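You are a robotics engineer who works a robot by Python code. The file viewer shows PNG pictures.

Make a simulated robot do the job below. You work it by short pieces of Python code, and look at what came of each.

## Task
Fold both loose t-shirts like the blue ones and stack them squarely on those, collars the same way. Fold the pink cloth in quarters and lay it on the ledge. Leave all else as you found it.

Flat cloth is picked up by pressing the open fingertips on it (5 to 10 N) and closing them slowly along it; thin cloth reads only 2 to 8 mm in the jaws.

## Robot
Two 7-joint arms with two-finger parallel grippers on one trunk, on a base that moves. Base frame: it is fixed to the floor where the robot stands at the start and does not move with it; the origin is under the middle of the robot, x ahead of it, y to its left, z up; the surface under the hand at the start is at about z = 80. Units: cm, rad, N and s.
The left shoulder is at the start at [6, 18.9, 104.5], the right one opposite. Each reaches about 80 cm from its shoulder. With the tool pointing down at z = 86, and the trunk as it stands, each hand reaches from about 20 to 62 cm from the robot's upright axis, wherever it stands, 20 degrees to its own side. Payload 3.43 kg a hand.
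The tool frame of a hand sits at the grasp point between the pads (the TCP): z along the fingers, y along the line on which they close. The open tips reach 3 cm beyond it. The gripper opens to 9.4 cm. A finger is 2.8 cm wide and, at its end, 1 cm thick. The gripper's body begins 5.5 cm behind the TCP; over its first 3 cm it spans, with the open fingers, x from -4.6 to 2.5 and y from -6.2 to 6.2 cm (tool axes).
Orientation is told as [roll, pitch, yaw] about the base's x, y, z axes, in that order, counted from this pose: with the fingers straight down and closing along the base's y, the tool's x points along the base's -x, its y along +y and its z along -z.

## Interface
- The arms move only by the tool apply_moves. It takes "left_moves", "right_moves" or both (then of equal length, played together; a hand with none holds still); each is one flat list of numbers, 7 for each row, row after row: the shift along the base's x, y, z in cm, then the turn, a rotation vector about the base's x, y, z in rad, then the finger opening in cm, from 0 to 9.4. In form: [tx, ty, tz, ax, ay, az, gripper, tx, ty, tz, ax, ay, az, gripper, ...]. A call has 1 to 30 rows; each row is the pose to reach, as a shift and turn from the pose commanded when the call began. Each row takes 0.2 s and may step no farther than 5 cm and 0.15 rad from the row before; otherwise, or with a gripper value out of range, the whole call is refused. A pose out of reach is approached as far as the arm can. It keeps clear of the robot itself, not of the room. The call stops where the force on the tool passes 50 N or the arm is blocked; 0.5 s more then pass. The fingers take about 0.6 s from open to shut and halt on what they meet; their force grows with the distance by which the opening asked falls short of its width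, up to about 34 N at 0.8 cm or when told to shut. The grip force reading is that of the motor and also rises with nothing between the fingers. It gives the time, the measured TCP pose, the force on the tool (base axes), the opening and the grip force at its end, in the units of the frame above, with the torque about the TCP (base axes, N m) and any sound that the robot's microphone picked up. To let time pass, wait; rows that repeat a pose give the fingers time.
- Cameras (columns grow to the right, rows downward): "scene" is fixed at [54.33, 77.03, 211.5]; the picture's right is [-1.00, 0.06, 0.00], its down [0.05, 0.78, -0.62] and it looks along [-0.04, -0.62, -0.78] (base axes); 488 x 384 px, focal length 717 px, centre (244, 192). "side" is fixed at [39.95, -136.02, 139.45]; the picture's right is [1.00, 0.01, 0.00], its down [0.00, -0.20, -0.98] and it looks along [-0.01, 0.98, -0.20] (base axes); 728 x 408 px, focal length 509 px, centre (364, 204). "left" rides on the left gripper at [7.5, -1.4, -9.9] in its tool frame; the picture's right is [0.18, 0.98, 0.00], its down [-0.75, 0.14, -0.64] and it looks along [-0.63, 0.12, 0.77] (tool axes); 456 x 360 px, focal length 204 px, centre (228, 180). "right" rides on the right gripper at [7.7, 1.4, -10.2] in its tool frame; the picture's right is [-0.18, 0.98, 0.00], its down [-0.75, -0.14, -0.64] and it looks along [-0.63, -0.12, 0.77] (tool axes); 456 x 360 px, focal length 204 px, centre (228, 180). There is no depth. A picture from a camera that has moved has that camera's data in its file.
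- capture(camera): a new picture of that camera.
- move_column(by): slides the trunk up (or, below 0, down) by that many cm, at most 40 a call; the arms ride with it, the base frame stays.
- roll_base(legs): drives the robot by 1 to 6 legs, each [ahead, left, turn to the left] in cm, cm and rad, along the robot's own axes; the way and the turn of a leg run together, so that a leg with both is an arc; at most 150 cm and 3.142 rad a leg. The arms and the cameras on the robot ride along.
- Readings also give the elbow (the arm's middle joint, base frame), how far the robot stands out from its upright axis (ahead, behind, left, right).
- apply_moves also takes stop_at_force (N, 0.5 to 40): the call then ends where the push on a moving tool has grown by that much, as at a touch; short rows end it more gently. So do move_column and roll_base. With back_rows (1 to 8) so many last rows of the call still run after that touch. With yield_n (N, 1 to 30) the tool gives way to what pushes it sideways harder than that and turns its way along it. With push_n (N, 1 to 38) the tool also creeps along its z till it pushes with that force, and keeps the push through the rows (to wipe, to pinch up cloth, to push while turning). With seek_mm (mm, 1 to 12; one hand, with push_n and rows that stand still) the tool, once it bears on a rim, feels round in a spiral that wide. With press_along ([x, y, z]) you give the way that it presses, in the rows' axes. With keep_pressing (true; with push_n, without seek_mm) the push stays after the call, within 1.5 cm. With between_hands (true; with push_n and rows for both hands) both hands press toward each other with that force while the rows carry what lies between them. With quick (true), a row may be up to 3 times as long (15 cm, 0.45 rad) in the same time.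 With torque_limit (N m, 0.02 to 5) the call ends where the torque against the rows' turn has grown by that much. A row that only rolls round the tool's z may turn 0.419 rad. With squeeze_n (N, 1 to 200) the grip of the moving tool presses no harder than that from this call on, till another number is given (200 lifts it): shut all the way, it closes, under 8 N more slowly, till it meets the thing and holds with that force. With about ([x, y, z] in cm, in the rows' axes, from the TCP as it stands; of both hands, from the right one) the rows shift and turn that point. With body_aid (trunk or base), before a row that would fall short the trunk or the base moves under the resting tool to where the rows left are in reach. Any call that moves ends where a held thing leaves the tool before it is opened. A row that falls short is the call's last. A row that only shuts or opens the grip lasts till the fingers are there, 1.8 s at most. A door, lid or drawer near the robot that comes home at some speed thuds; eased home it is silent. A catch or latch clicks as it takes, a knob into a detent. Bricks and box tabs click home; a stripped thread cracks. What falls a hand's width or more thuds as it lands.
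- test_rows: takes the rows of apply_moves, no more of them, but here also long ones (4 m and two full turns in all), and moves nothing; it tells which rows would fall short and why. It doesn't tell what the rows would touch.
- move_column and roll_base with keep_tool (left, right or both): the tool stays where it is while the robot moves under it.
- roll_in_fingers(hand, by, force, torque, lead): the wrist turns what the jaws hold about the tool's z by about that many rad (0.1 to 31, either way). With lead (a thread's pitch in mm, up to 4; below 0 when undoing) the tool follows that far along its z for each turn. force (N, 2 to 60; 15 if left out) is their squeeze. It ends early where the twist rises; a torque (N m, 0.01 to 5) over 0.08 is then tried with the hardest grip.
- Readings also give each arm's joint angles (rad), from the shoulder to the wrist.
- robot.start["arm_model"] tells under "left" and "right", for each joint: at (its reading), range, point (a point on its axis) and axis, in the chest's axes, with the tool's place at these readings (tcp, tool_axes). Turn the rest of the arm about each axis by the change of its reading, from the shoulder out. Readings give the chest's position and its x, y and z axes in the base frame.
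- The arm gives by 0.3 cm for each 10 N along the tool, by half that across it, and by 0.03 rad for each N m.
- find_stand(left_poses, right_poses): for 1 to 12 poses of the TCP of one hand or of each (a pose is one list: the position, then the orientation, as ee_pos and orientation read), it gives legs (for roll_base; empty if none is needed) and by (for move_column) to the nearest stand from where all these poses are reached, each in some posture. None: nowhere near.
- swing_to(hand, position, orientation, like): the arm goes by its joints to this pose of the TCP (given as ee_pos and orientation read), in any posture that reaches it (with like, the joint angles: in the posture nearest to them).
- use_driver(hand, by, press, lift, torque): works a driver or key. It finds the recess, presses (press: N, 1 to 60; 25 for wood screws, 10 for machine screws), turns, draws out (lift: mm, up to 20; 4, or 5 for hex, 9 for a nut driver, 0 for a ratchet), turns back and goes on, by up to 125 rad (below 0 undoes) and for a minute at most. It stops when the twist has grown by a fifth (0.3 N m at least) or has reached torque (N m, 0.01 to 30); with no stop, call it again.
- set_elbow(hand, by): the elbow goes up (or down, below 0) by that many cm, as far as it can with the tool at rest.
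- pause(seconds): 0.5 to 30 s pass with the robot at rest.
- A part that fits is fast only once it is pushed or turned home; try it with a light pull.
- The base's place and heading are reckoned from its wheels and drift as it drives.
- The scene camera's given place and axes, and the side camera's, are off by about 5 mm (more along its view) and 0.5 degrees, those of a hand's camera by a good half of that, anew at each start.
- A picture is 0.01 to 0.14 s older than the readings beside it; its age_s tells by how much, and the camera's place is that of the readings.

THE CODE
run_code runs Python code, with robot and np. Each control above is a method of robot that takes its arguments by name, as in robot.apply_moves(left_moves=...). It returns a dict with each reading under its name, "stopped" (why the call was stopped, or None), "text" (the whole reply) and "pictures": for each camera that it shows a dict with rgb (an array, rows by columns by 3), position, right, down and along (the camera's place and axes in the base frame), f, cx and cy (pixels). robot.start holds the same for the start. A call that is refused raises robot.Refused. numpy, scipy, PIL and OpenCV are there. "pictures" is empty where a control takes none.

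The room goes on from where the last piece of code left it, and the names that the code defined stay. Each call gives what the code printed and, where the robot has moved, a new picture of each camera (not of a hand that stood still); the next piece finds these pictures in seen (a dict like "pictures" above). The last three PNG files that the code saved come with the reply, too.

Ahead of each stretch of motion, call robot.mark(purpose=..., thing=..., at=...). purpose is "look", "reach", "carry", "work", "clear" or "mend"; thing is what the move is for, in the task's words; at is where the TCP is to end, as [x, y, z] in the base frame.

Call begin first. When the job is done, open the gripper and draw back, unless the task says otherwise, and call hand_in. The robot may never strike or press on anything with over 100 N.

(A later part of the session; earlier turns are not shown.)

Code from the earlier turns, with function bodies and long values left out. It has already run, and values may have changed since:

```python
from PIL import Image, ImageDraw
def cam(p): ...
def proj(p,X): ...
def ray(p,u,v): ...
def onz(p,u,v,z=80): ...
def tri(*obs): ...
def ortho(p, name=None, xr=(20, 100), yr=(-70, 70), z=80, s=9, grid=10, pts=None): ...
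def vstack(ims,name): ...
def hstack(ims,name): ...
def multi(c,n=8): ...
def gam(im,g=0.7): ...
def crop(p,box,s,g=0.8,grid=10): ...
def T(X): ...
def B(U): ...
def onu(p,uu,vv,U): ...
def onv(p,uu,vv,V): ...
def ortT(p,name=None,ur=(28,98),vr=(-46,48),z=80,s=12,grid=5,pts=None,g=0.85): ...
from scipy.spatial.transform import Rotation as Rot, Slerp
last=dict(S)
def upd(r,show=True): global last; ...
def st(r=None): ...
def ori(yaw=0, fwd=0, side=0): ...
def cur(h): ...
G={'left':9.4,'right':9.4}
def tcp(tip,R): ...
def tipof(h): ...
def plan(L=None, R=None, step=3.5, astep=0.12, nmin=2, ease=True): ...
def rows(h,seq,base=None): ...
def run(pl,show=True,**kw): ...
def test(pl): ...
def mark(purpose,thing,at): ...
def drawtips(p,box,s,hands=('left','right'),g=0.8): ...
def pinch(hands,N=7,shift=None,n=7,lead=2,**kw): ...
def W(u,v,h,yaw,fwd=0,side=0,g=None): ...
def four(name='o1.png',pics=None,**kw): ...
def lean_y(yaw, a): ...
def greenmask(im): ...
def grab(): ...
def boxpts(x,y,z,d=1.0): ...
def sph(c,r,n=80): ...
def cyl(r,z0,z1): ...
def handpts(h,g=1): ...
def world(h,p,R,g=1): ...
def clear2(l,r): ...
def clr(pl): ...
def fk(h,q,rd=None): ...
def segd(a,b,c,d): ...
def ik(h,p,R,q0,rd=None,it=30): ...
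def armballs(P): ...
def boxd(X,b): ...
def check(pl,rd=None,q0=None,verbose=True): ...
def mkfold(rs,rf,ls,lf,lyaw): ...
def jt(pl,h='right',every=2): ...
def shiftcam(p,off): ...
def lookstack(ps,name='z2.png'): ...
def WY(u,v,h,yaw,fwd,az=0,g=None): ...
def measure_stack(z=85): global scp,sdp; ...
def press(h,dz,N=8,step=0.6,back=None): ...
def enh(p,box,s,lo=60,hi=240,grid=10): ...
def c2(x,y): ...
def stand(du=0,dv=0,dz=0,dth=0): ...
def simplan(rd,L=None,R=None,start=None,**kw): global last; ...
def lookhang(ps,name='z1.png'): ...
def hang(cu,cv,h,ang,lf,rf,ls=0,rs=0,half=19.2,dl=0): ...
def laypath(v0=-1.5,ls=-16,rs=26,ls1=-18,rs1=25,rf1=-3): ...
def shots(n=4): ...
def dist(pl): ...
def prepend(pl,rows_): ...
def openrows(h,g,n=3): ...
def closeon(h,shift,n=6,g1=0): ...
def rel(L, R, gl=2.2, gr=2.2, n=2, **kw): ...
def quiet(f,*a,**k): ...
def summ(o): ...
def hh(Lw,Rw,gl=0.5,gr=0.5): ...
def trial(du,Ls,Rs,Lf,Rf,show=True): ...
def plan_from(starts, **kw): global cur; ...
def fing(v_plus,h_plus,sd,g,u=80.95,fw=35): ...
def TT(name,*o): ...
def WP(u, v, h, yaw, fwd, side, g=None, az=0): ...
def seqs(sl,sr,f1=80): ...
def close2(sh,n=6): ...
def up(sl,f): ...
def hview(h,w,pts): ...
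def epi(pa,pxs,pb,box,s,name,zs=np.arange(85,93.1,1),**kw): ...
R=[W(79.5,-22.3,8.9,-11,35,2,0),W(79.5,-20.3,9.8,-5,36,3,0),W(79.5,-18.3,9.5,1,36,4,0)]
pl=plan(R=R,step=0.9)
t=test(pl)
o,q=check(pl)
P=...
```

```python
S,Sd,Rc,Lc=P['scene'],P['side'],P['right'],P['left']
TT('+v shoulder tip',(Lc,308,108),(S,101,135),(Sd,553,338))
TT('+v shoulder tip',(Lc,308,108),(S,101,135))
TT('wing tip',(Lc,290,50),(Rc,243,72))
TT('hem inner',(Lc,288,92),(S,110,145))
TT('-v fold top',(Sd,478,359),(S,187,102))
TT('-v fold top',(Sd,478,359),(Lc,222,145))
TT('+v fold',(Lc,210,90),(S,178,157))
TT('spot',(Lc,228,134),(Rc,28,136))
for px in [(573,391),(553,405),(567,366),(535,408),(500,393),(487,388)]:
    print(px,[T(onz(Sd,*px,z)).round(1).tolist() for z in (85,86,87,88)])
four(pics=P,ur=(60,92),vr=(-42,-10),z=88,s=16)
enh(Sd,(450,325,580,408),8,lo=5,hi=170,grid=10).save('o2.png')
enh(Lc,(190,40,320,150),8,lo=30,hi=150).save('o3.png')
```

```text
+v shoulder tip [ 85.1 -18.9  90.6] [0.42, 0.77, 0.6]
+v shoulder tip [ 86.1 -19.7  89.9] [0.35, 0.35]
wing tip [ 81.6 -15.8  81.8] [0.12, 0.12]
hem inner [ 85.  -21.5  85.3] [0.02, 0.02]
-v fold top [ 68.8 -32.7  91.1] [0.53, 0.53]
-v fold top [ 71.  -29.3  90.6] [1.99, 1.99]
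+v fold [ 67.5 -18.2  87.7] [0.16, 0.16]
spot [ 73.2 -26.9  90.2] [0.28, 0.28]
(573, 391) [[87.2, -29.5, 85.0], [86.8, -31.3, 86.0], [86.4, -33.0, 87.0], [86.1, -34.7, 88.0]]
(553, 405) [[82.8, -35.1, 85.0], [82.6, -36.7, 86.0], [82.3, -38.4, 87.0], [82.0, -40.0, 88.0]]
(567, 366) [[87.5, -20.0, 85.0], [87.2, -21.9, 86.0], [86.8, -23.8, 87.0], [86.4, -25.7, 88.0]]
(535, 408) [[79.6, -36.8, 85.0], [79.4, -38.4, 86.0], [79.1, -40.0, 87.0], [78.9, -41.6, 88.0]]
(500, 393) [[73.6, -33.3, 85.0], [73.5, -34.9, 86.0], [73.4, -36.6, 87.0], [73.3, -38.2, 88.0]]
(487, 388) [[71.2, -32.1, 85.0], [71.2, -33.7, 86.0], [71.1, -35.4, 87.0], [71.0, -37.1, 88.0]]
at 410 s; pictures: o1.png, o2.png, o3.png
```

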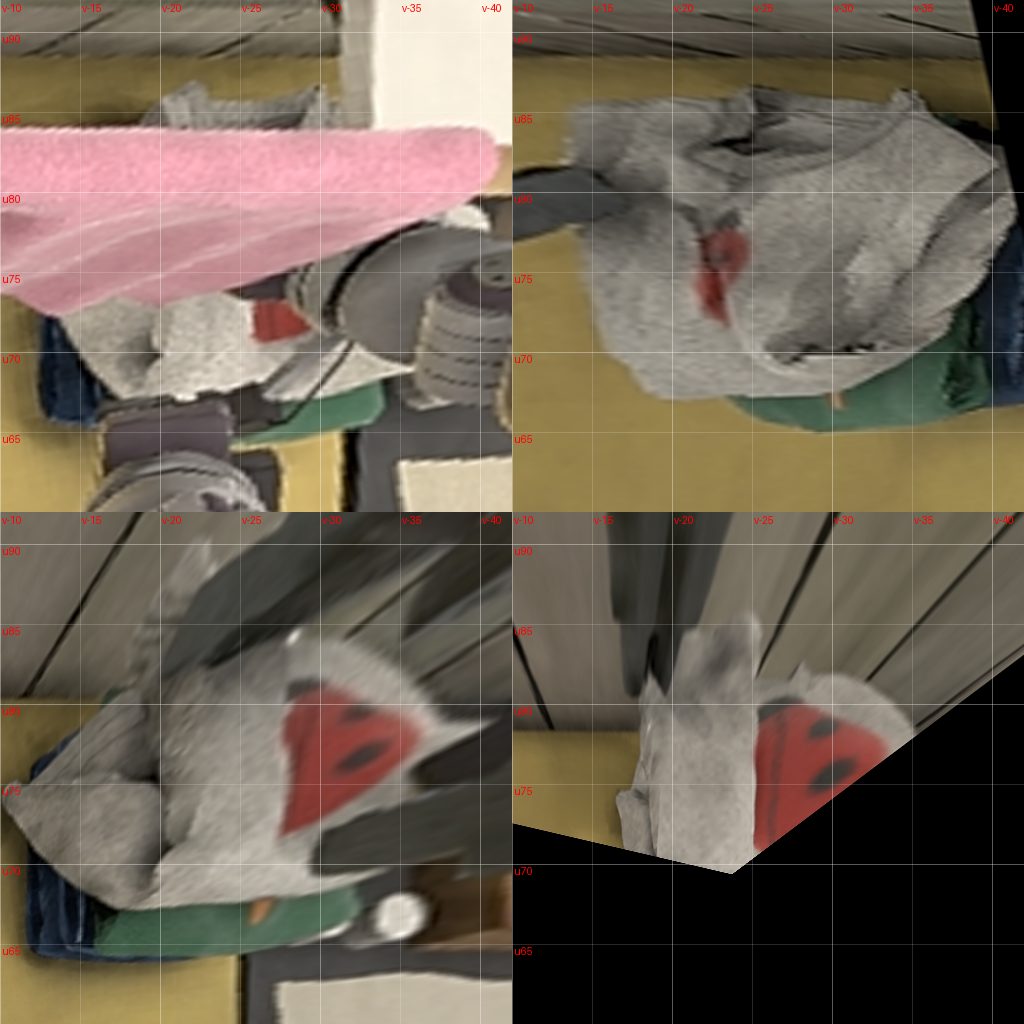

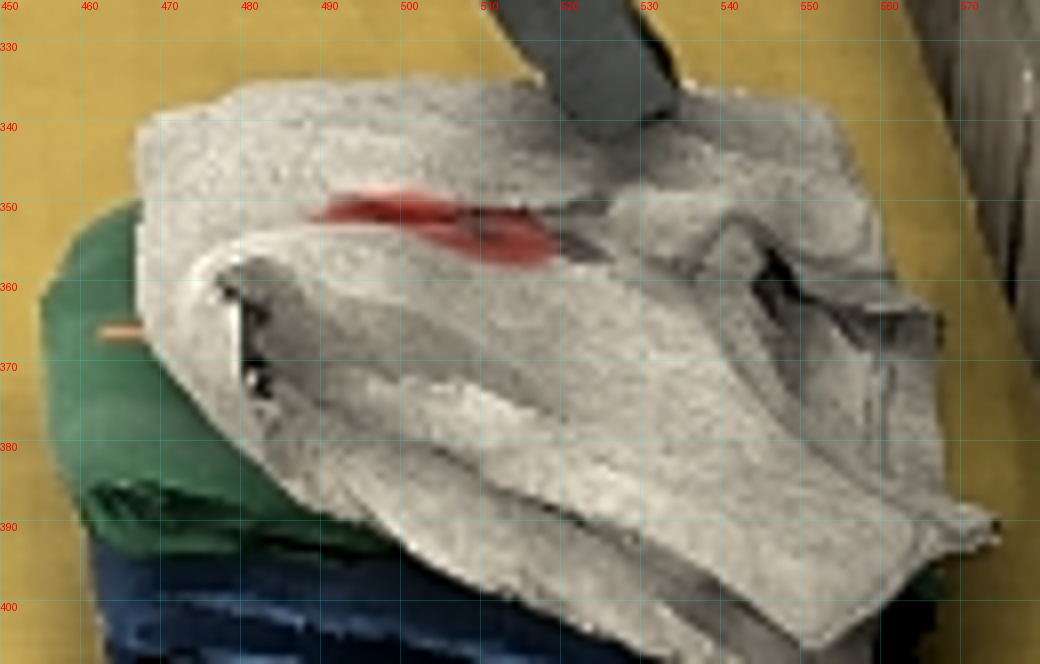

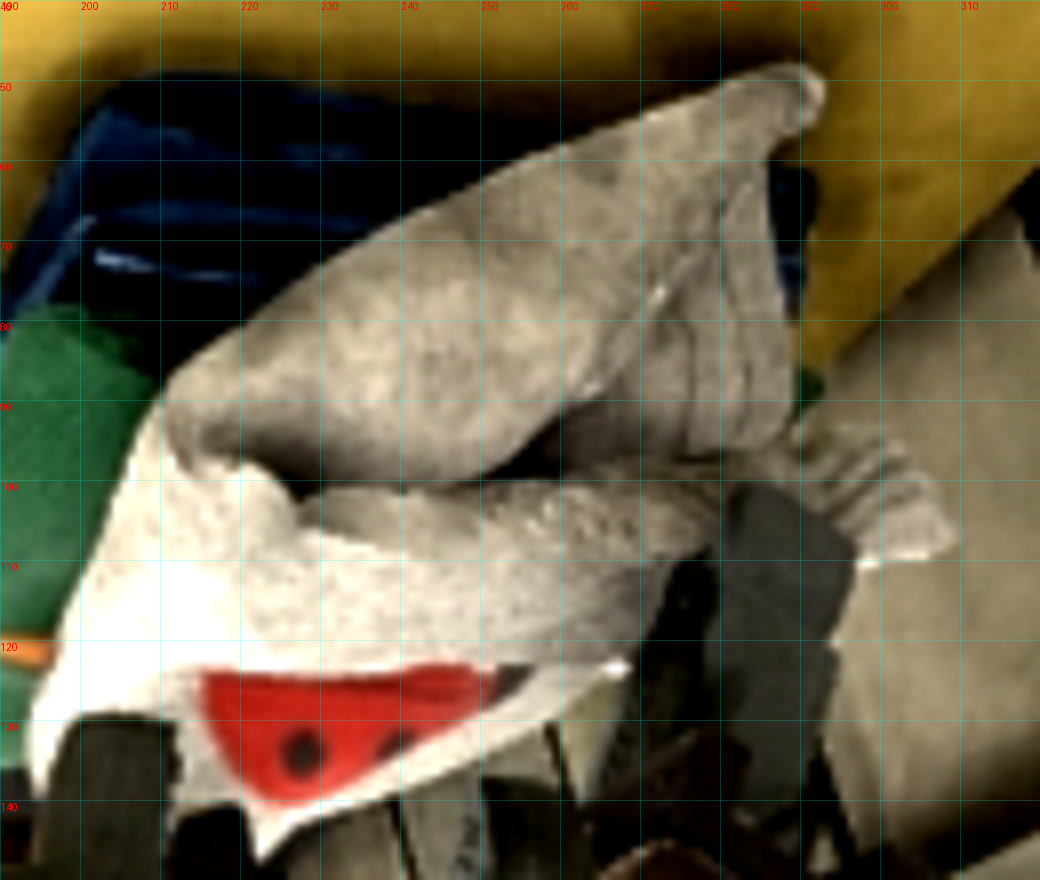

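```python
st(); print(G, tipof('left'),tipof('right'))
def q_after(rd):
    # joints after a base move with the right tool kept and the left riding along
    q={'left':np.array(last['left_joint angles'])}
    p,R=cur('right'); qq=np.array(last['right_joint angles'])
    c0=np.array(last['chest position']); c1=np.array(rd['chest position'])
    for s in np.linspace(0.1,1,10):
        r_=dict(rd); r_['chest position']=(c0+(c1-c0)*s).tolist(); qq,e=ik('right',p,R,qq,r_)
    q['right']=qq; return q,e
for du,dv in [(0,0),(0,-8),(0,-12),(4,-12)]:
    rd=stand(du,dv); q0,e=q_after(rd); print('base',du,dv,round(e,2),q0['right'].round(2))
    for yaw,az,fw in [(-90,-45,55),(-90,-55,55),(-90,-65,58)]:
        Ru=W(76,-24.5,14.6,-15,42,14,0)
        L=[WY(76,-9,7,yaw,fw-5,az,4),WY(81,-16.5,2.6,yaw,fw-8,az,4),WY(82,-17.5,7.5,yaw,fw,az,0),WY(82.5,-21,9,yaw,fw+3,az,0),WY(83,-24.5,8.3,yaw,fw+5,az,2)]
        R=[W(78.5,-20.5,12.5,-5,39,8,0),Ru,Ru,Ru,Ru]
        print('  ',yaw,az,fw,end=' '); o,q=simplan(rd,L,R,start=q0); print('        ',q['left'].round(2))
```

```text
t 409.6 stopped: None
  l T [ 61.16  -7.39 101.25] dir [ 0.45 -0.52 -0.73] y [0.89 0.26 0.36] F [-0.05 -0.73 -0.6 ] gap 2.65 0.0 elb [ 34.59  15.75 133.48]
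  r T [ 77.72 -18.45  92.02] dir [ 0.59  0.07 -0.8 ] y [-0.03  1.    0.06] F [0.35 0.28 0.2 ] gap 0.27 33.3 elb [ 45.37 -16.18 126.82]
{'left': 2.6, 'right': 0.0} [62.5  -8.96 99.07] [ 79.49 -18.26  89.61]
base 0 0 0.0 [ 0.18  0.84 -0.07  1.65 -2.11 -0.19  1.99]
   -90 -45 55 {'arm-arm': (5.4, 15), 'hand-hand': (0.4, 15), 'ikerr': (1.6, 15), 'lowest': (1.0, 11), 'chest': (24.0, 0), 'ledge': (4.2, 7), 'pink': (6.1, 5), 'rail': (12.9, 0), 'fence': (5.8, 15)} of 16
         [-0.65  1.58 -0.15  0.45 -2.71 -0.23  1.09]
   -90 -55 55 {'arm-arm': (7.2, 1), 'hand-hand': (1.2, 16), 'ikerr': (2.0, 16), 'lowest': (0.9, 12), 'chest': (23.9, 0), 'ledge': (4.2, 8), 'pink': (4.7, 7), 'rail': (12.6, 5), 'fence': (5.8, 16)} of 17
         [-0.59  1.79 -0.35  0.34 -2.39 -0.44  0.68]
   -90 -65 58 {'arm-arm': (7.3, 1), 'hand-hand': (2.9, 17), 'ikerr': (3.1, 17), 'lowest': (0.7, 13), 'chest': (23.9, 0), 'ledge': (4.2, 9), 'pink': (4.2, 9), 'rail': (12.3, 6), 'fence': (3.4, 17)} of 18
         [-0.54  1.75 -0.28  0.34 -2.07 -0.55  0.28]
base 0 -8 0.02 [ 0.    0.86 -0.14  1.73 -2.33 -0.09  2.34]
   -90 -45 55 {'arm-arm': (2.3, 0), 'hand-hand': (0.4, 15), 'ikerr': (0.0, 10), 'lowest': (0.9, 11), 'chest': (24.0, 0), 'ledge': (4.2, 7), 'pink': (5.9, 8), 'rail': (12.8, 2), 'fence': (5.8, 15)} of 16
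         [-0.53  1.19  0.25  0.68 -1.48 -0.23 -0.22]
   -90 -55 55 {'arm-arm': (2.3, 0), 'hand-hand': (1.2, 16), 'ikerr': (0.0, 0), 'lowest': (0.9, 12), 'chest': (23.9, 0), 'ledge': (4.2, 8), 'pink': (4.1, 9), 'rail': (11.9, 6), 'fence': (5.8, 16)} of 17
         [-0.47  1.31  0.11  0.64 -1.76 -0.43 -0.06]
   -90 -65 58 {'arm-arm': (2.2, 0), 'hand-hand': (1.4, 1), 'ikerr': (0.0, 7), 'lowest': (0.7, 13), 'chest': (23.9, 0), 'ledge': (4.2, 9), 'pink': (3.4, 9), 'rail': (11.5, 6), 'fence': (3.4, 17)} of 18
         [-0.41  1.56 -0.06  0.42 -1.9  -0.67  0.03]
base 0 -12 0.12 [-0.08  0.9  -0.21  1.76 -2.86 -0.06  2.94]
   -90 -45 55 {'arm-arm': (-0.1, 0), 'hand-hand': (0.3, 0), 'ikerr': (0.0, 7), 'lowest': (1.0, 11), 'chest': (23.8, 0), 'ledge': (4.2, 8), 'pink': (5.8, 9), 'rail': (12.5, 5), 'fence': (5.8, 16)} of 17
         [-0.47  1.03  0.46  0.69 -1.34 -0.29 -0.41]
   -90 -55 55 {'arm-arm': (-0.1, 0), 'hand-hand': (0.3, 0), 'ikerr': (0.0, 2), 'lowest': (0.8, 12), 'chest': (23.8, 0), 'ledge': (4.2, 8), 'pink': (3.9, 9), 'rail': (11.5, 6), 'fence': (5.8, 16)} of 17
         [-0.41  1.16  0.27  0.72 -1.61 -0.48 -0.26]
   -90 -65 58 {'arm-arm': (-0.0, 0), 'hand-hand': (0.2, 0), 'ikerr': (0.0, 2), 'lowest': (0.7, 13), 'chest': (23.8, 0), 'ledge': (4.2, 9), 'pink': (3.2, 9), 'rail': (11.3, 6), 'fence': (3.4, 17)} of 18
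         [-0.35  1.34  0.14  0.57 -1.74 -0.7  -0.21]
base 4 -12 0.01 [-0.1   0.53  0.35  1.63 -1.68 -0.    1.76]
   -90 -45 55 {'arm-arm': (-2.2, 0), 'hand-hand': (0.2, 1), 'ikerr': (0.0, 2), 'lowest': (0.8, 11), 'chest': (22.9, 3), 'ledge': (4.1, 0), 'pink': (5.0, 8), 'rail': (10.6, 1), 'fence': (5.8, 15)} of 16
         [-0.5   0.79  0.81  0.66 -1.08 -0.28 -0.66]
   -90 -55 55 {'arm-arm': (-2.1, 0), 'hand-hand': (0.2, 1), 'ikerr': (0.0, 2), 'lowest': (0.9, 12), 'chest': (23.3, 3), 'ledge': (4.1, 0), 'pink': (2.8, 9), 'rail': (10.1, 5), 'fence': (5.8, 16)} of 17
         [-0.44  0.91  0.56  0.8  -1.35 -0.46 -0.53]
   -90 -65 58 {'arm-arm': (-2.0, 0), 'hand-hand': (0.1, 1), 'ikerr': (0.0, 2), 'lowest': (0.7, 13), 'chest': (23.3, 2), 'ledge': (4.1, 0), 'pink': (1.5, 10), 'rail': (9.6, 6), 'fence': (3.4, 17)} of 18
         [-0.38  1.05  0.43  0.75 -1.51 -0.66 -0.48]
at 410 s; pictures: none, as the robot has not moved
```

```python
S,Sd,Rc,Lc=P['scene'],P['side'],P['right'],P['left']
# outer edge of the drooping corner: left-camera silhouette against right and scene silhouettes
im=enh(Rc,(140,0,300,150),6,lo=20,hi=200,grid=20); D=ImageDraw.Draw(im)
im2=enh(S,(135,130,195,185),14,lo=10,hi=220,grid=10); D2=ImageDraw.Draw(im2)
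for px,col in [((290,49),'red'),((275,53),'yellow'),((260,58),'cyan'),((245,64),'lime'),((230,73),'orange'),((215,85),'magenta')]:
    for V in (-15,-16,-17,-18,-19):
        X=onv(Lc,*px,V); uv=proj(Rc,B(X)); c=((uv[0]-140)*6,uv[1]*6); D.ellipse([c[0]-3,c[1]-3,c[0]+3,c[1]+3],outline=col); D.text((c[0]+4,c[1]),str(V),fill=col)
        uv=proj(S,B(X)); c=((uv[0]-135)*14,(uv[1]-130)*14); D2.ellipse([c[0]-3,c[1]-3,c[0]+3,c[1]+3],outline=col); D2.text((c[0]+4,c[1]),str(V),fill=col)
    print(px,[onv(Lc,*px,V).round(1).tolist() for V in (-15,-16,-17,-18)])
im.save('o1.png'); im2.save('o2.png')
Ru=W(74.6,-26.3,13.6,-15,40,16,0)
plR=plan(R=[W(78.3,-20.3,12.3,-3,38,8,0),W(76.3,-23.2,14.2,-9,40,12,0),Ru],step=1.5); test(plR); o,q1=check(plR); print(q1['right'].round(2))
def q_after2(rd,q0,pose):
    q={'left':np.array(q0['left'])}; qq=np.array(q0['right']); c0=np.array(last['chest position']); c1=np.array(rd['chest position'])
    for s in np.linspace(0.1,1,10):
        r_=dict(rd); r_['chest position']=(c0+(c1-c0)*s).tolist(); qq,e=ik('right',pose[0],pose[1],qq,r_)
    q['right']=qq; return q,e
for dv in (-6,-8):
    rd=stand(0,dv); q0,e=q_after2(rd,q1,Ru); print('base',dv,round(e,2),q0['right'].round(2))
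    for az,fw in [(-45,52),(-55,52),(-55,58)]:
        L=[WY(74,-9,9,-90,fw-5,az,6),WY(81.3,-18.8,3.7,-90,fw-3,az,6),WY(81,-18.3,6.3,-90,fw,az,0),WY(81.3,-20,8.5,-90,fw+3,az,0),WY(82,-23.3,8,-90,fw+5,az,2.5)]
        print('  ',az,fw,end=' '); o,q=simplan(rd,L,[Ru]*5,start=q0); print('        ',q['left'].round(2),np.round(o['hand-hand'],1)[[0,-1]])
```

```text
(290, 49) [[80.7, -15.0, 82.6], [82.0, -16.0, 81.5], [83.4, -17.0, 80.4], [84.8, -18.0, 79.2]]
(275, 53) [[77.3, -15.0, 83.8], [78.5, -16.0, 82.7], [79.7, -17.0, 81.6], [80.9, -18.0, 80.6]]
(260, 58) [[74.3, -15.0, 85.0], [75.3, -16.0, 84.0], [76.3, -17.0, 83.0], [77.3, -18.0, 82.0]]
(245, 64) [[71.5, -15.0, 86.2], [72.4, -16.0, 85.3], [73.2, -17.0, 84.3], [74.1, -18.0, 83.4]]
(230, 73) [[68.9, -15.0, 87.7], [69.6, -16.0, 86.9], [70.3, -17.0, 86.0], [71.0, -18.0, 85.2]]
(215, 85) [[66.4, -15.0, 89.5], [67.0, -16.0, 88.7], [67.6, -17.0, 88.0], [68.2, -18.0, 87.2]]
9 rows: every row is in reach
{'arm-arm': (8.0, 0), 'hand-hand': (6.5, 0), 'ikerr': (0.0, 0), 'lowest': (9.3, 0), 'chest': (28.5, 8), 'ledge': (4.0, 2), 'pink': (24.0, 0), 'rail': (19.8, 0), 'fence': (10.0, 0)} of 9
[ 0.48  0.73 -0.03  1.71 -1.86 -0.57  1.85]
base -6 0.01 [ 0.36  0.65  0.01  1.81 -1.69 -0.48  1.76]
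   -45 52 {'arm-arm': (7.3, 15), 'hand-hand': (2.9, 15), 'ikerr': (0.0, 15), 'lowest': (1.7, 11), 'chest': (23.8, 0), 'ledge': (7.3, 1), 'pink': (5.4, 8), 'rail': (12.7, 5), 'fence': (6.6, 15)} of 16
         [-0.55  1.23  0.12  0.79 -1.67 -0.2  -0.03] [8.1 2.9]
   -55 52 {'arm-arm': (9.4, 16), 'hand-hand': (4.2, 16), 'ikerr': (0.0, 12), 'lowest': (1.7, 13), 'chest': (23.8, 0), 'ledge': (7.3, 2), 'pink': (3.5, 9), 'rail': (11.5, 7), 'fence': (6.7, 16)} of 17
         [-0.5   1.32  0.06  0.69 -1.88 -0.41  0.07] [8.  4.2]
   -55 58 {'arm-arm': (9.8, 16), 'hand-hand': (4.5, 16), 'ikerr': (0.0, 0), 'lowest': (1.4, 13), 'chest': (23.7, 0), 'ledge': (7.3, 2), 'pink': (5.2, 9), 'rail': (13.0, 7), 'fence': (6.8, 16)} of 17
         [-0.49  1.23  0.29  0.59 -1.52 -0.42 -0.28] [8.  4.5]
base -8 0.02 [ 0.31  0.63  0.03  1.83 -1.63 -0.45  1.74]
   -45 52 {'arm-arm': (7.3, 15), 'hand-hand': (2.9, 15), 'ikerr': (0.0, 11), 'lowest': (1.7, 11), 'chest': (23.8, 0), 'ledge': (7.3, 3), 'pink': (5.4, 8), 'rail': (12.5, 6), 'fence': (6.6, 15)} of 16
         [-0.52  1.12  0.27  0.77 -1.55 -0.22 -0.17] [6.5 2.9]
   -55 52 {'arm-arm': (9.4, 16), 'hand-hand': (4.2, 16), 'ikerr': (0.0, 0), 'lowest': (1.7, 13), 'chest': (23.8, 0), 'ledge': (7.3, 3), 'pink': (3.4, 9), 'rail': (11.3, 7), 'fence': (6.7, 16)} of 17
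         [-0.47  1.23  0.15  0.73 -1.78 -0.42 -0.06] [6.3 4.2]
   -55 58 {'arm-arm': (9.8, 16), 'hand-hand': (4.5, 16), 'ikerr': (0.0, 0), 'lowest': (1.4, 13), 'chest': (23.7, 0), 'ledge': (7.3, 3), 'pink': (5.0, 9), 'rail': (12.7, 7), 'fence': (6.8, 16)} of 17
         [-0.45  1.16  0.37  0.63 -1.46 -0.45 -0.37] [6.4 4.5]
at 410 s; pictures: scene, side, o1.png, o2.png
```

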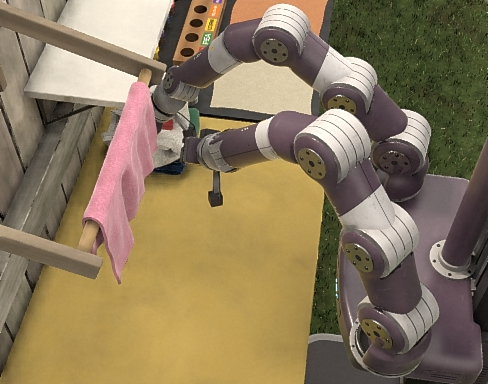

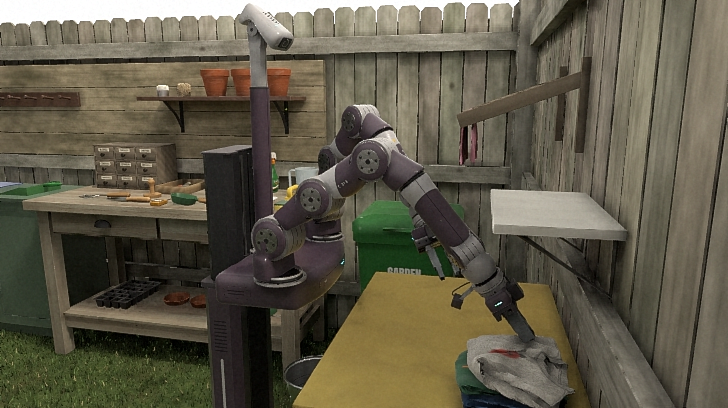

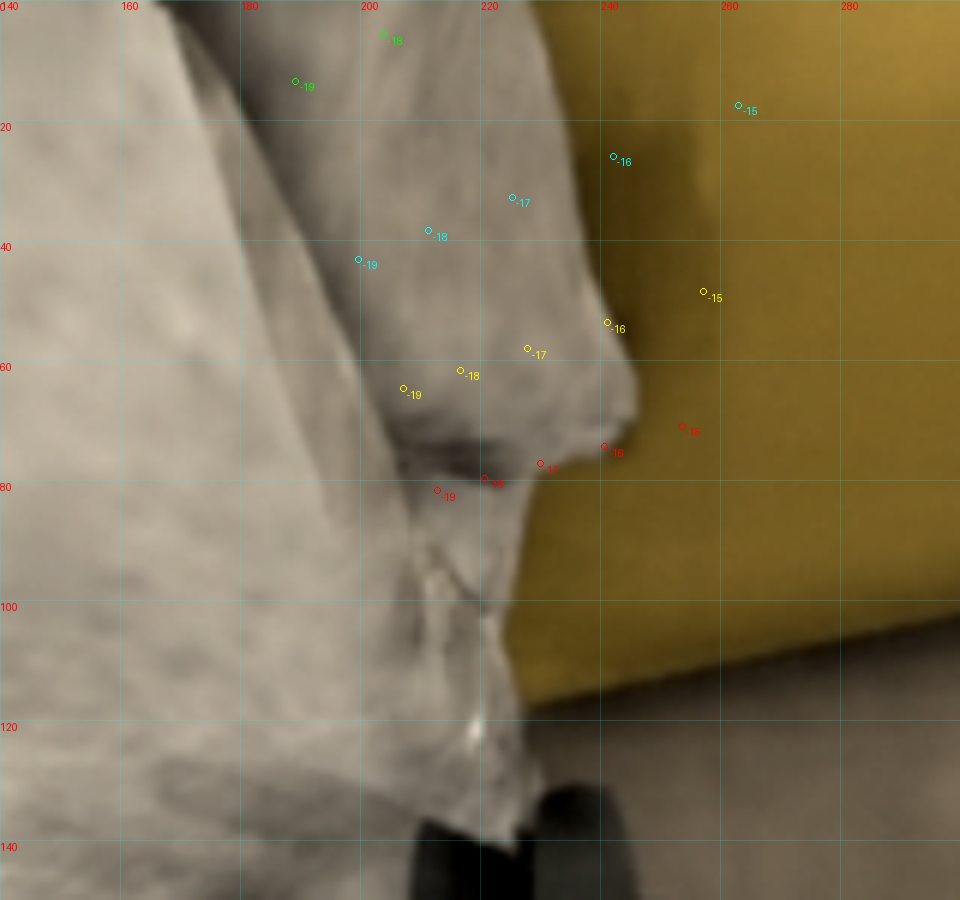

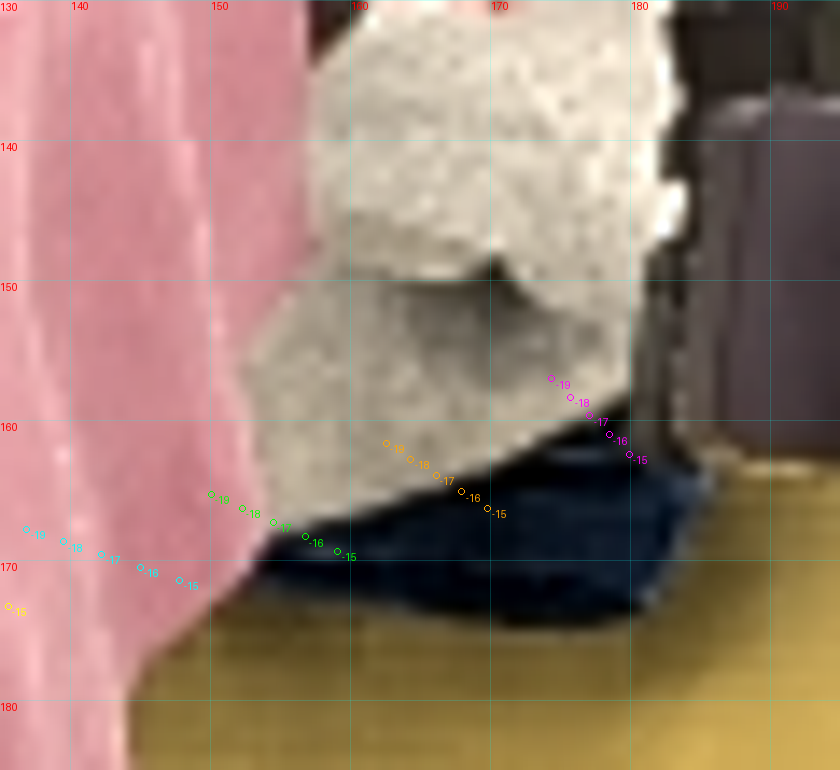

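```python
mark('mend','grey t-shirt',plR['right'][-1][0]); r=run(plR); print(tipof('right'))
P=shots(12)
hstack([enh(P['side'],(440,290,590,408),6,lo=5,hi=160),enh(P['scene'],(85,80,200,180),6,lo=10,hi=220)],'o1.png')
enh(P['left'],(150,30,340,180),5.5,lo=10,hi=170).save('o2.png'); enh(P['right'],(56,0,456,240),2.6,lo=20,hi=200,grid=20).save('o3.png')
```

```text
t 412.2 stopped: None
  l T [ 61.17  -7.39 101.26] dir [ 0.45 -0.52 -0.73] y [0.89 0.26 0.36] F [ 0.09 -0.9  -0.6 ] gap 2.65 0.0 elb [ 34.59  15.75 133.48]
  r T [ 72.72 -27.09  95.86] dir [ 0.63  0.26 -0.73] y [0.11 0.9  0.41] F [0.25 0.77 0.  ] gap 0.27 34.4 elb [ 41.23 -22.7  128.79]
[ 74.62 -26.31  93.67]
at 413 s; pictures: scene, right, side, o1.png, o2.png, o3.png
```

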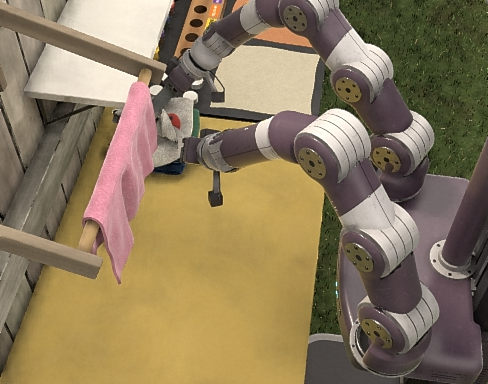

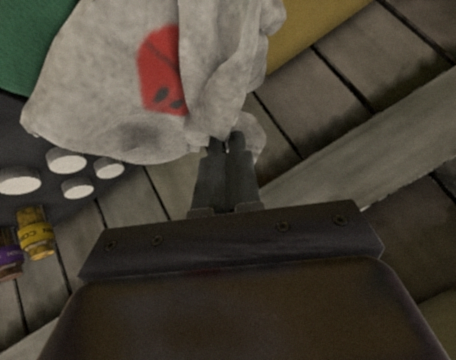

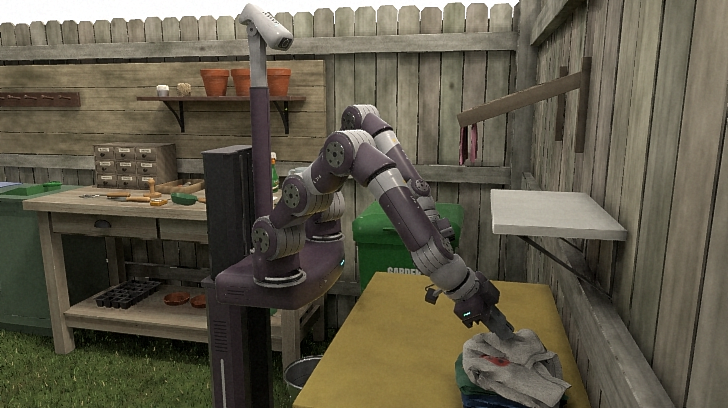

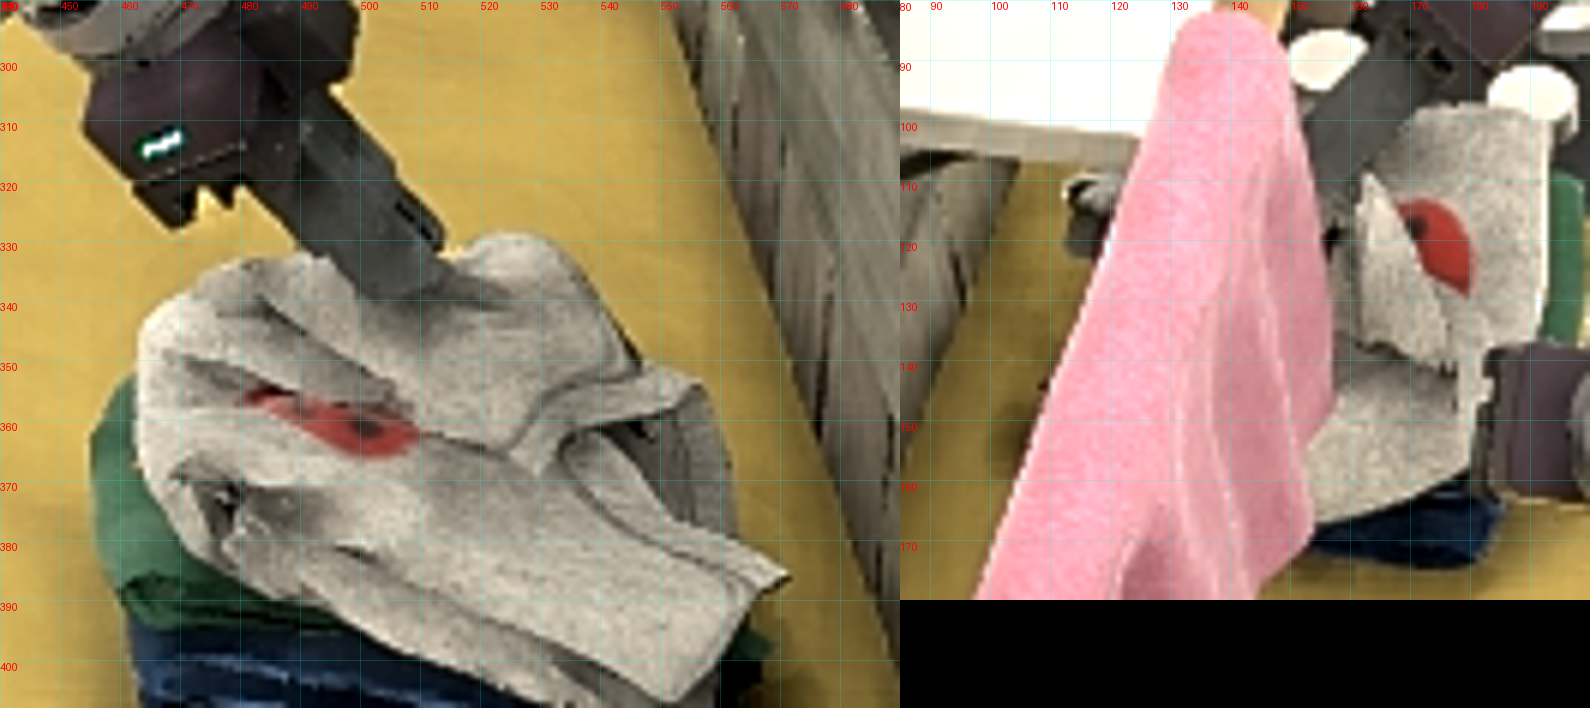

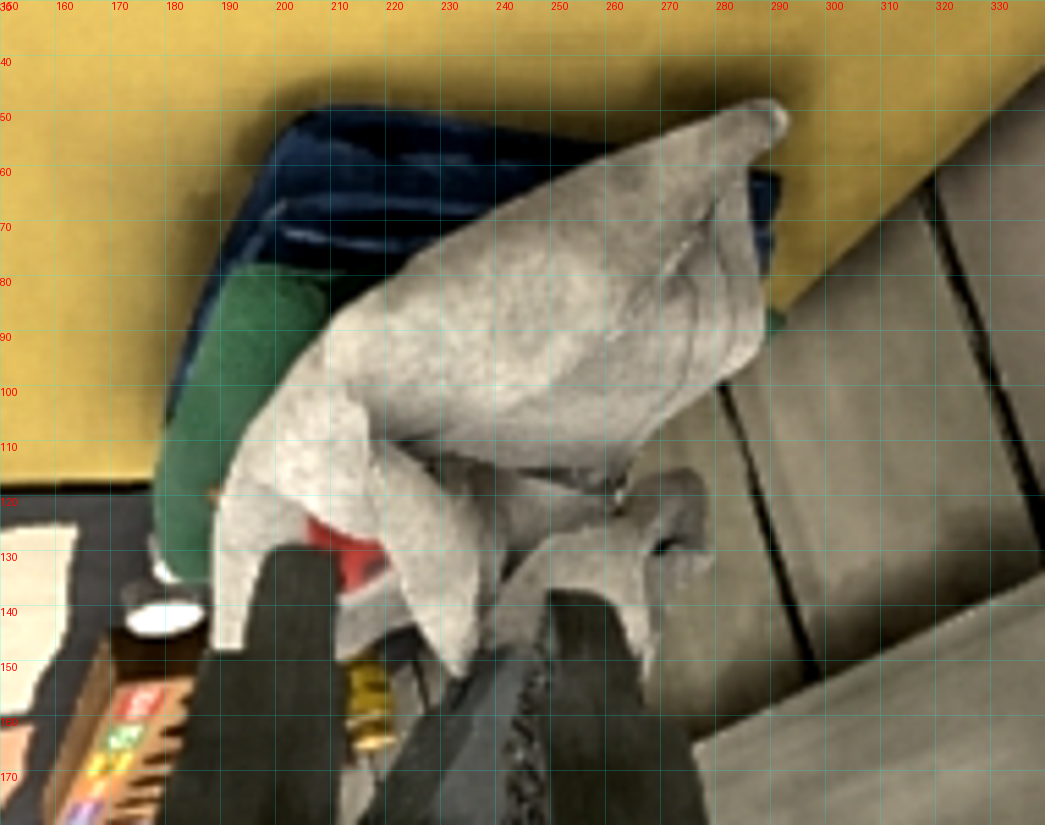

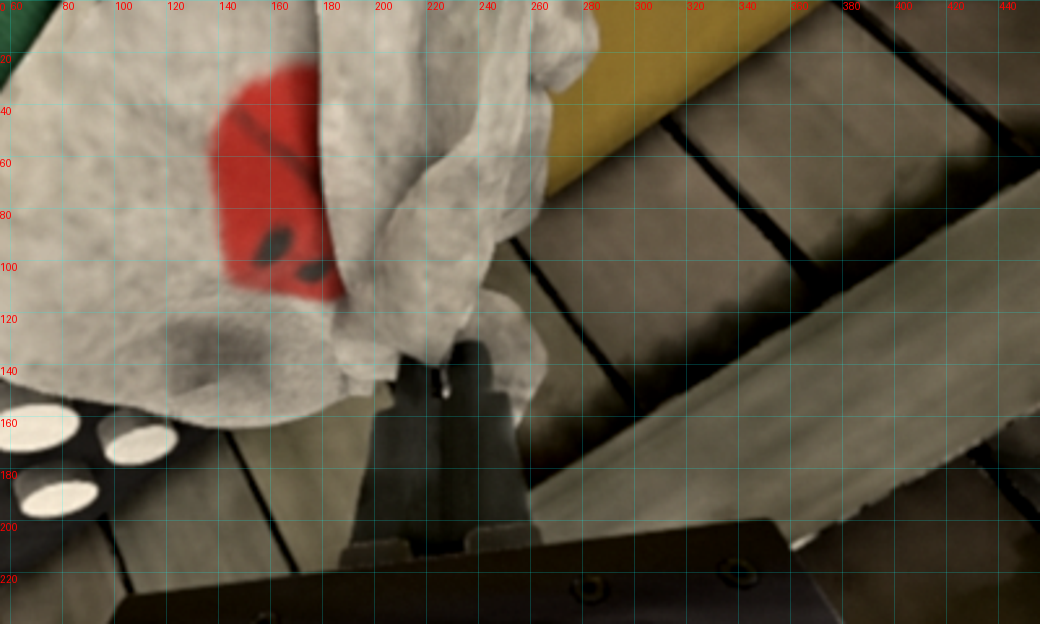

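```python
Pb=P
print(T(np.array(last['chest position'])), np.round(last['chest axes'],3))
mark('mend','grey t-shirt',cur('right')[0])
r=upd(robot.roll_base(legs=[[0,-7.5,0]],keep_tool='both')); print(r['text'][:300])
print(T(np.array(last['chest position'])),tipof('left'),tipof('right'),np.round(last['left_joint angles'],2),np.round(last['right_joint angles'],2))
P=shots(12)
hstack([enh(Pb['left'],(150,30,340,180),4,lo=10,hi=170),enh(P['left'],(150,30,340,180),4,lo=10,hi=170)],'o2.png')
```

```text
[ 14.59   6.93 107.  ] [[ 0.98 -0.2  -0.  ]
 [ 0.2   0.98  0.  ]
 [ 0.   -0.    1.  ]]
t 415.4 stopped: None
  l T [ 61.1   -7.57 101.28] dir [ 0.45 -0.52 -0.73] y [0.89 0.26 0.36] F [-0.11 -0.94 -0.3 ] gap 2.65 0.1 elb [ 33.68  11.87 134.69]
  r T [ 72.66 -27.27  95.9 ] dir [ 0.63  0.26 -0.73] y [0.11 0.91 0.41] F [ 0.05  0.73 -0.3 ] gap 0.27 34.3 elb [ 41.19 -26.38 130.33]
clock: 415.4
left_ee_pos: [58.18, -20.14, 101.28]
left_orientation: [0.462, -0.625, -1.78]
left_force: [-0.3, -0.9, -0.3]
left_torque: [0.06, -0.05, 0.03]
left_finger_gap: 2.65
left_grip_force: 0.1
left_joint angles: [-0.45, 0.265, 0.229, 1.946, -1.52, -0.283, 0.653]
left_elbow: [35.41, 4.59, 134.69
[ 14.57  -0.69 106.98] [62.44 -9.14 99.1 ] [ 74.56 -26.5   93.71] [-0.45  0.26  0.23  1.95 -1.52 -0.28  0.65] [ 0.32  0.63  0.03  1.82 -1.65 -0.46  1.75]
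at 416 s; pictures: scene, side, o2.png
```

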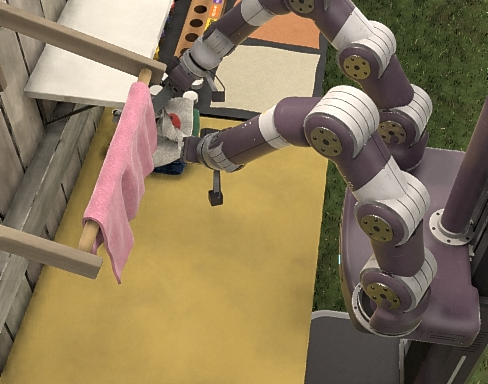

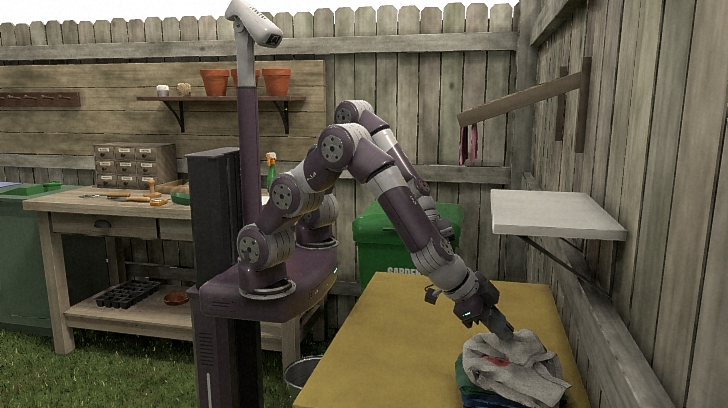

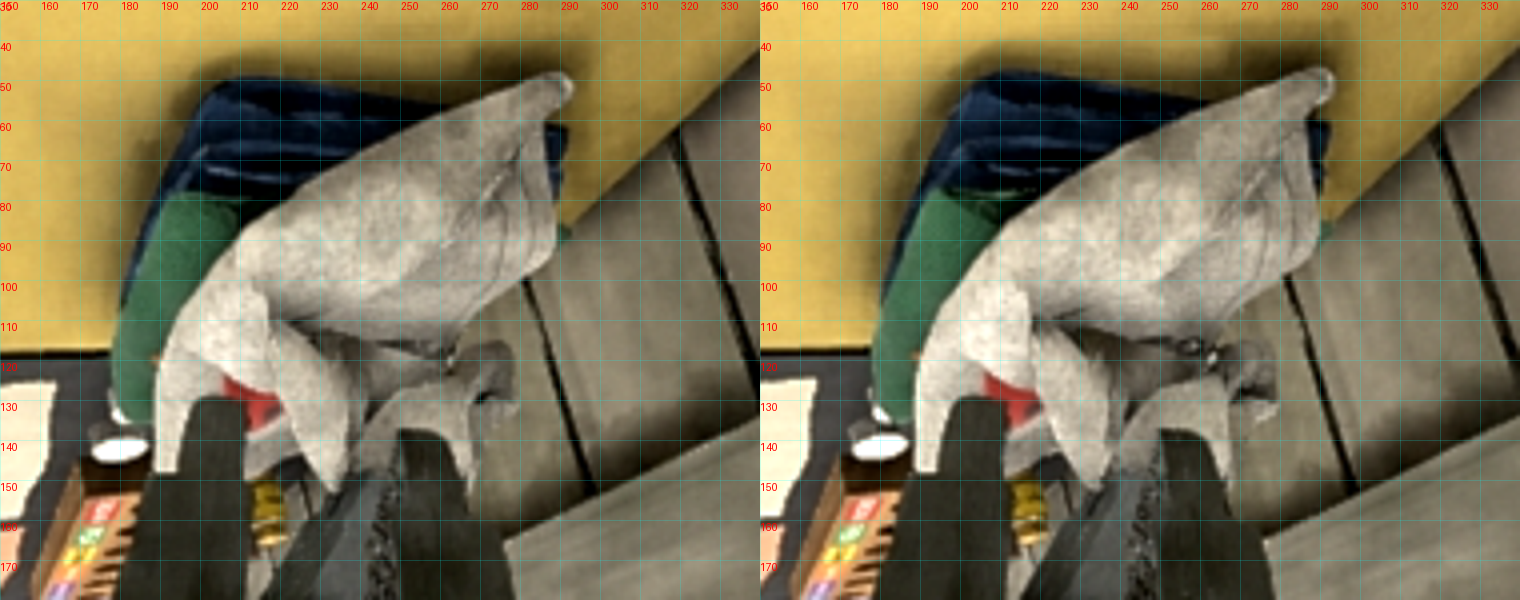

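```python
def LW(lo,g,fw=56,az=-55):
    # pose from the lower finger's inner tip
    R=Rot.from_euler('z',np.radians(az))*ori(-90,fw,0); c=R.apply([0,1,0]); c=c*np.sign(c[2])
    return (tcp(np.array(lo,float)+c*g/2,R),R,g)
A=[LW((69,-9,91),4,45,-45),LW((75.5,-11.3,84),5.5,54,-53),LW((77.6,-13.4,82.0),5.5)]
Bp=[LW((80.4,-16.9,81.5),5.5),LW((80.6,-16.9,83.3),2.5),LW((80.6,-16.9,84.5),0)]
C=[LW((81,-17.6,88),0),LW((81.4,-20.5,89.6),0,58,-57),LW((81.8,-23,88.6),0,60,-59),LW((82.0,-23.5,87.8),2.5,60,-60),LW((82.5,-25.8,87.5),2.5,60,-62)]
pl=plan(L=A+Bp+C,step=2.5); t=test(pl); o,q=check(pl); print(np.round(o['hand-hand'],1)); jt(pl,'left',2)
```

```text
22 rows: every row is in reach
{'arm-arm': (8.2, 21), 'hand-hand': (3.0, 21), 'ikerr': (0.1, 21), 'lowest': (0.8, 14), 'chest': (23.8, 0), 'ledge': (7.6, 18), 'pink': (6.1, 17), 'rail': (12.5, 5), 'fence': (4.3, 21)} of 22
[13.2 13.4 13.2 12.8 12.5 12.4 12.4 12.6 12.4 11.7 11.2 11.1 11.2 11.  10.3 10.1 10.3  9.3  7.6  5.6  4.   3. ]
0 [-0.45  0.27  0.24  1.93 -1.53 -0.28  0.6 ] 0.0 [ 34.  12. 134.]
2 [-0.44  0.26  0.34  1.83 -1.5  -0.27  0.33] 0.0 [ 35.  11. 133.]
4 [-0.43  0.28  0.47  1.7  -1.46 -0.26  0.05] 0.0 [ 36.  11. 132.]
6 [-0.42  0.31  0.59  1.53 -1.45 -0.26 -0.22] 0.0 [ 38.  10. 129.]
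8 [-0.4   0.37  0.72  1.33 -1.41 -0.3  -0.46] 0.0 [ 40.  10. 126.]
10 [-0.36  0.55  0.78  1.09 -1.35 -0.41 -0.58] 0.0 [ 43.  10. 121.]
12 [-0.34  0.79  0.71  0.89 -1.37 -0.49 -0.61] 0.0 [ 46.   9. 116.]
14 [-0.38  1.05  0.47  0.76 -1.51 -0.48 -0.43] 0.0 [ 48.   7. 112.]
16 [-0.38  1.02  0.43  0.81 -1.57 -0.48 -0.36] 0.0 [ 48.   7. 114.]
18 [-0.42  1.09  0.29  0.78 -1.68 -0.49 -0.21] 0.0 [ 48.   6. 114.]
20 [-0.46  1.45 -0.03  0.55 -1.93 -0.56  0.07] 0.0 [ 49.   4. 108.]
21 [-0.47  1.68 -0.21  0.34 -2.13 -0.63  0.33] 0.1 [ 49.   4. 103.]
at 416 s; pictures: scene, side
```

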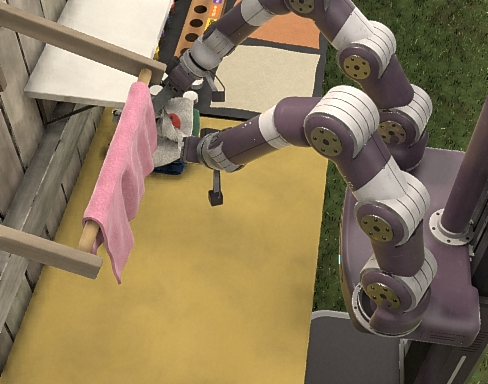

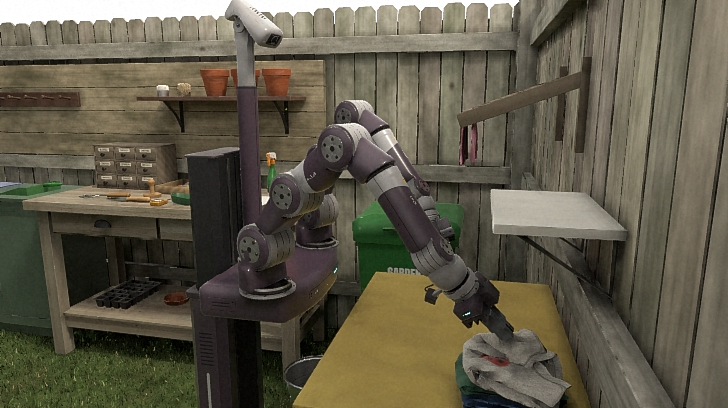

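```python
pl=plan(L=A,step=2.8); t=test(pl)
if 'every row is in reach' in t['text']:
    mark('mend','grey t-shirt',pl['left'][-1][0]); r=run(pl)
    Pa=P; P=shots(12)
    enh(P['left'],(100,20,360,220),4,lo=10,hi=170).save('o2.png')
    hstack([enh(P['side'],(440,290,590,408),5,lo=5,hi=160),enh(P['scene'],(85,80,220,220),5,lo=10,hi=220)],'o1.png')
```

```text
14 rows: every row is in reach
t 418.8 stopped: None
  l T [ 77.01 -12.66  85.92] dir [ 0.47 -0.68 -0.56] y [ 0.32 -0.46  0.83] F [-0.16 -1.16 -0.3 ] gap 5.38 0.1 elb [ 47.04   8.59 114.5 ]
  r T [ 72.67 -27.36  95.9 ] dir [ 0.63  0.26 -0.73] y [0.11 0.91 0.41] F [ 0.07  0.63 -0.2 ] gap 0.27 33.8 elb [ 41.12 -26.41 130.31]
at 419 s; pictures: scene, left, side, o2.png, o1.png
```

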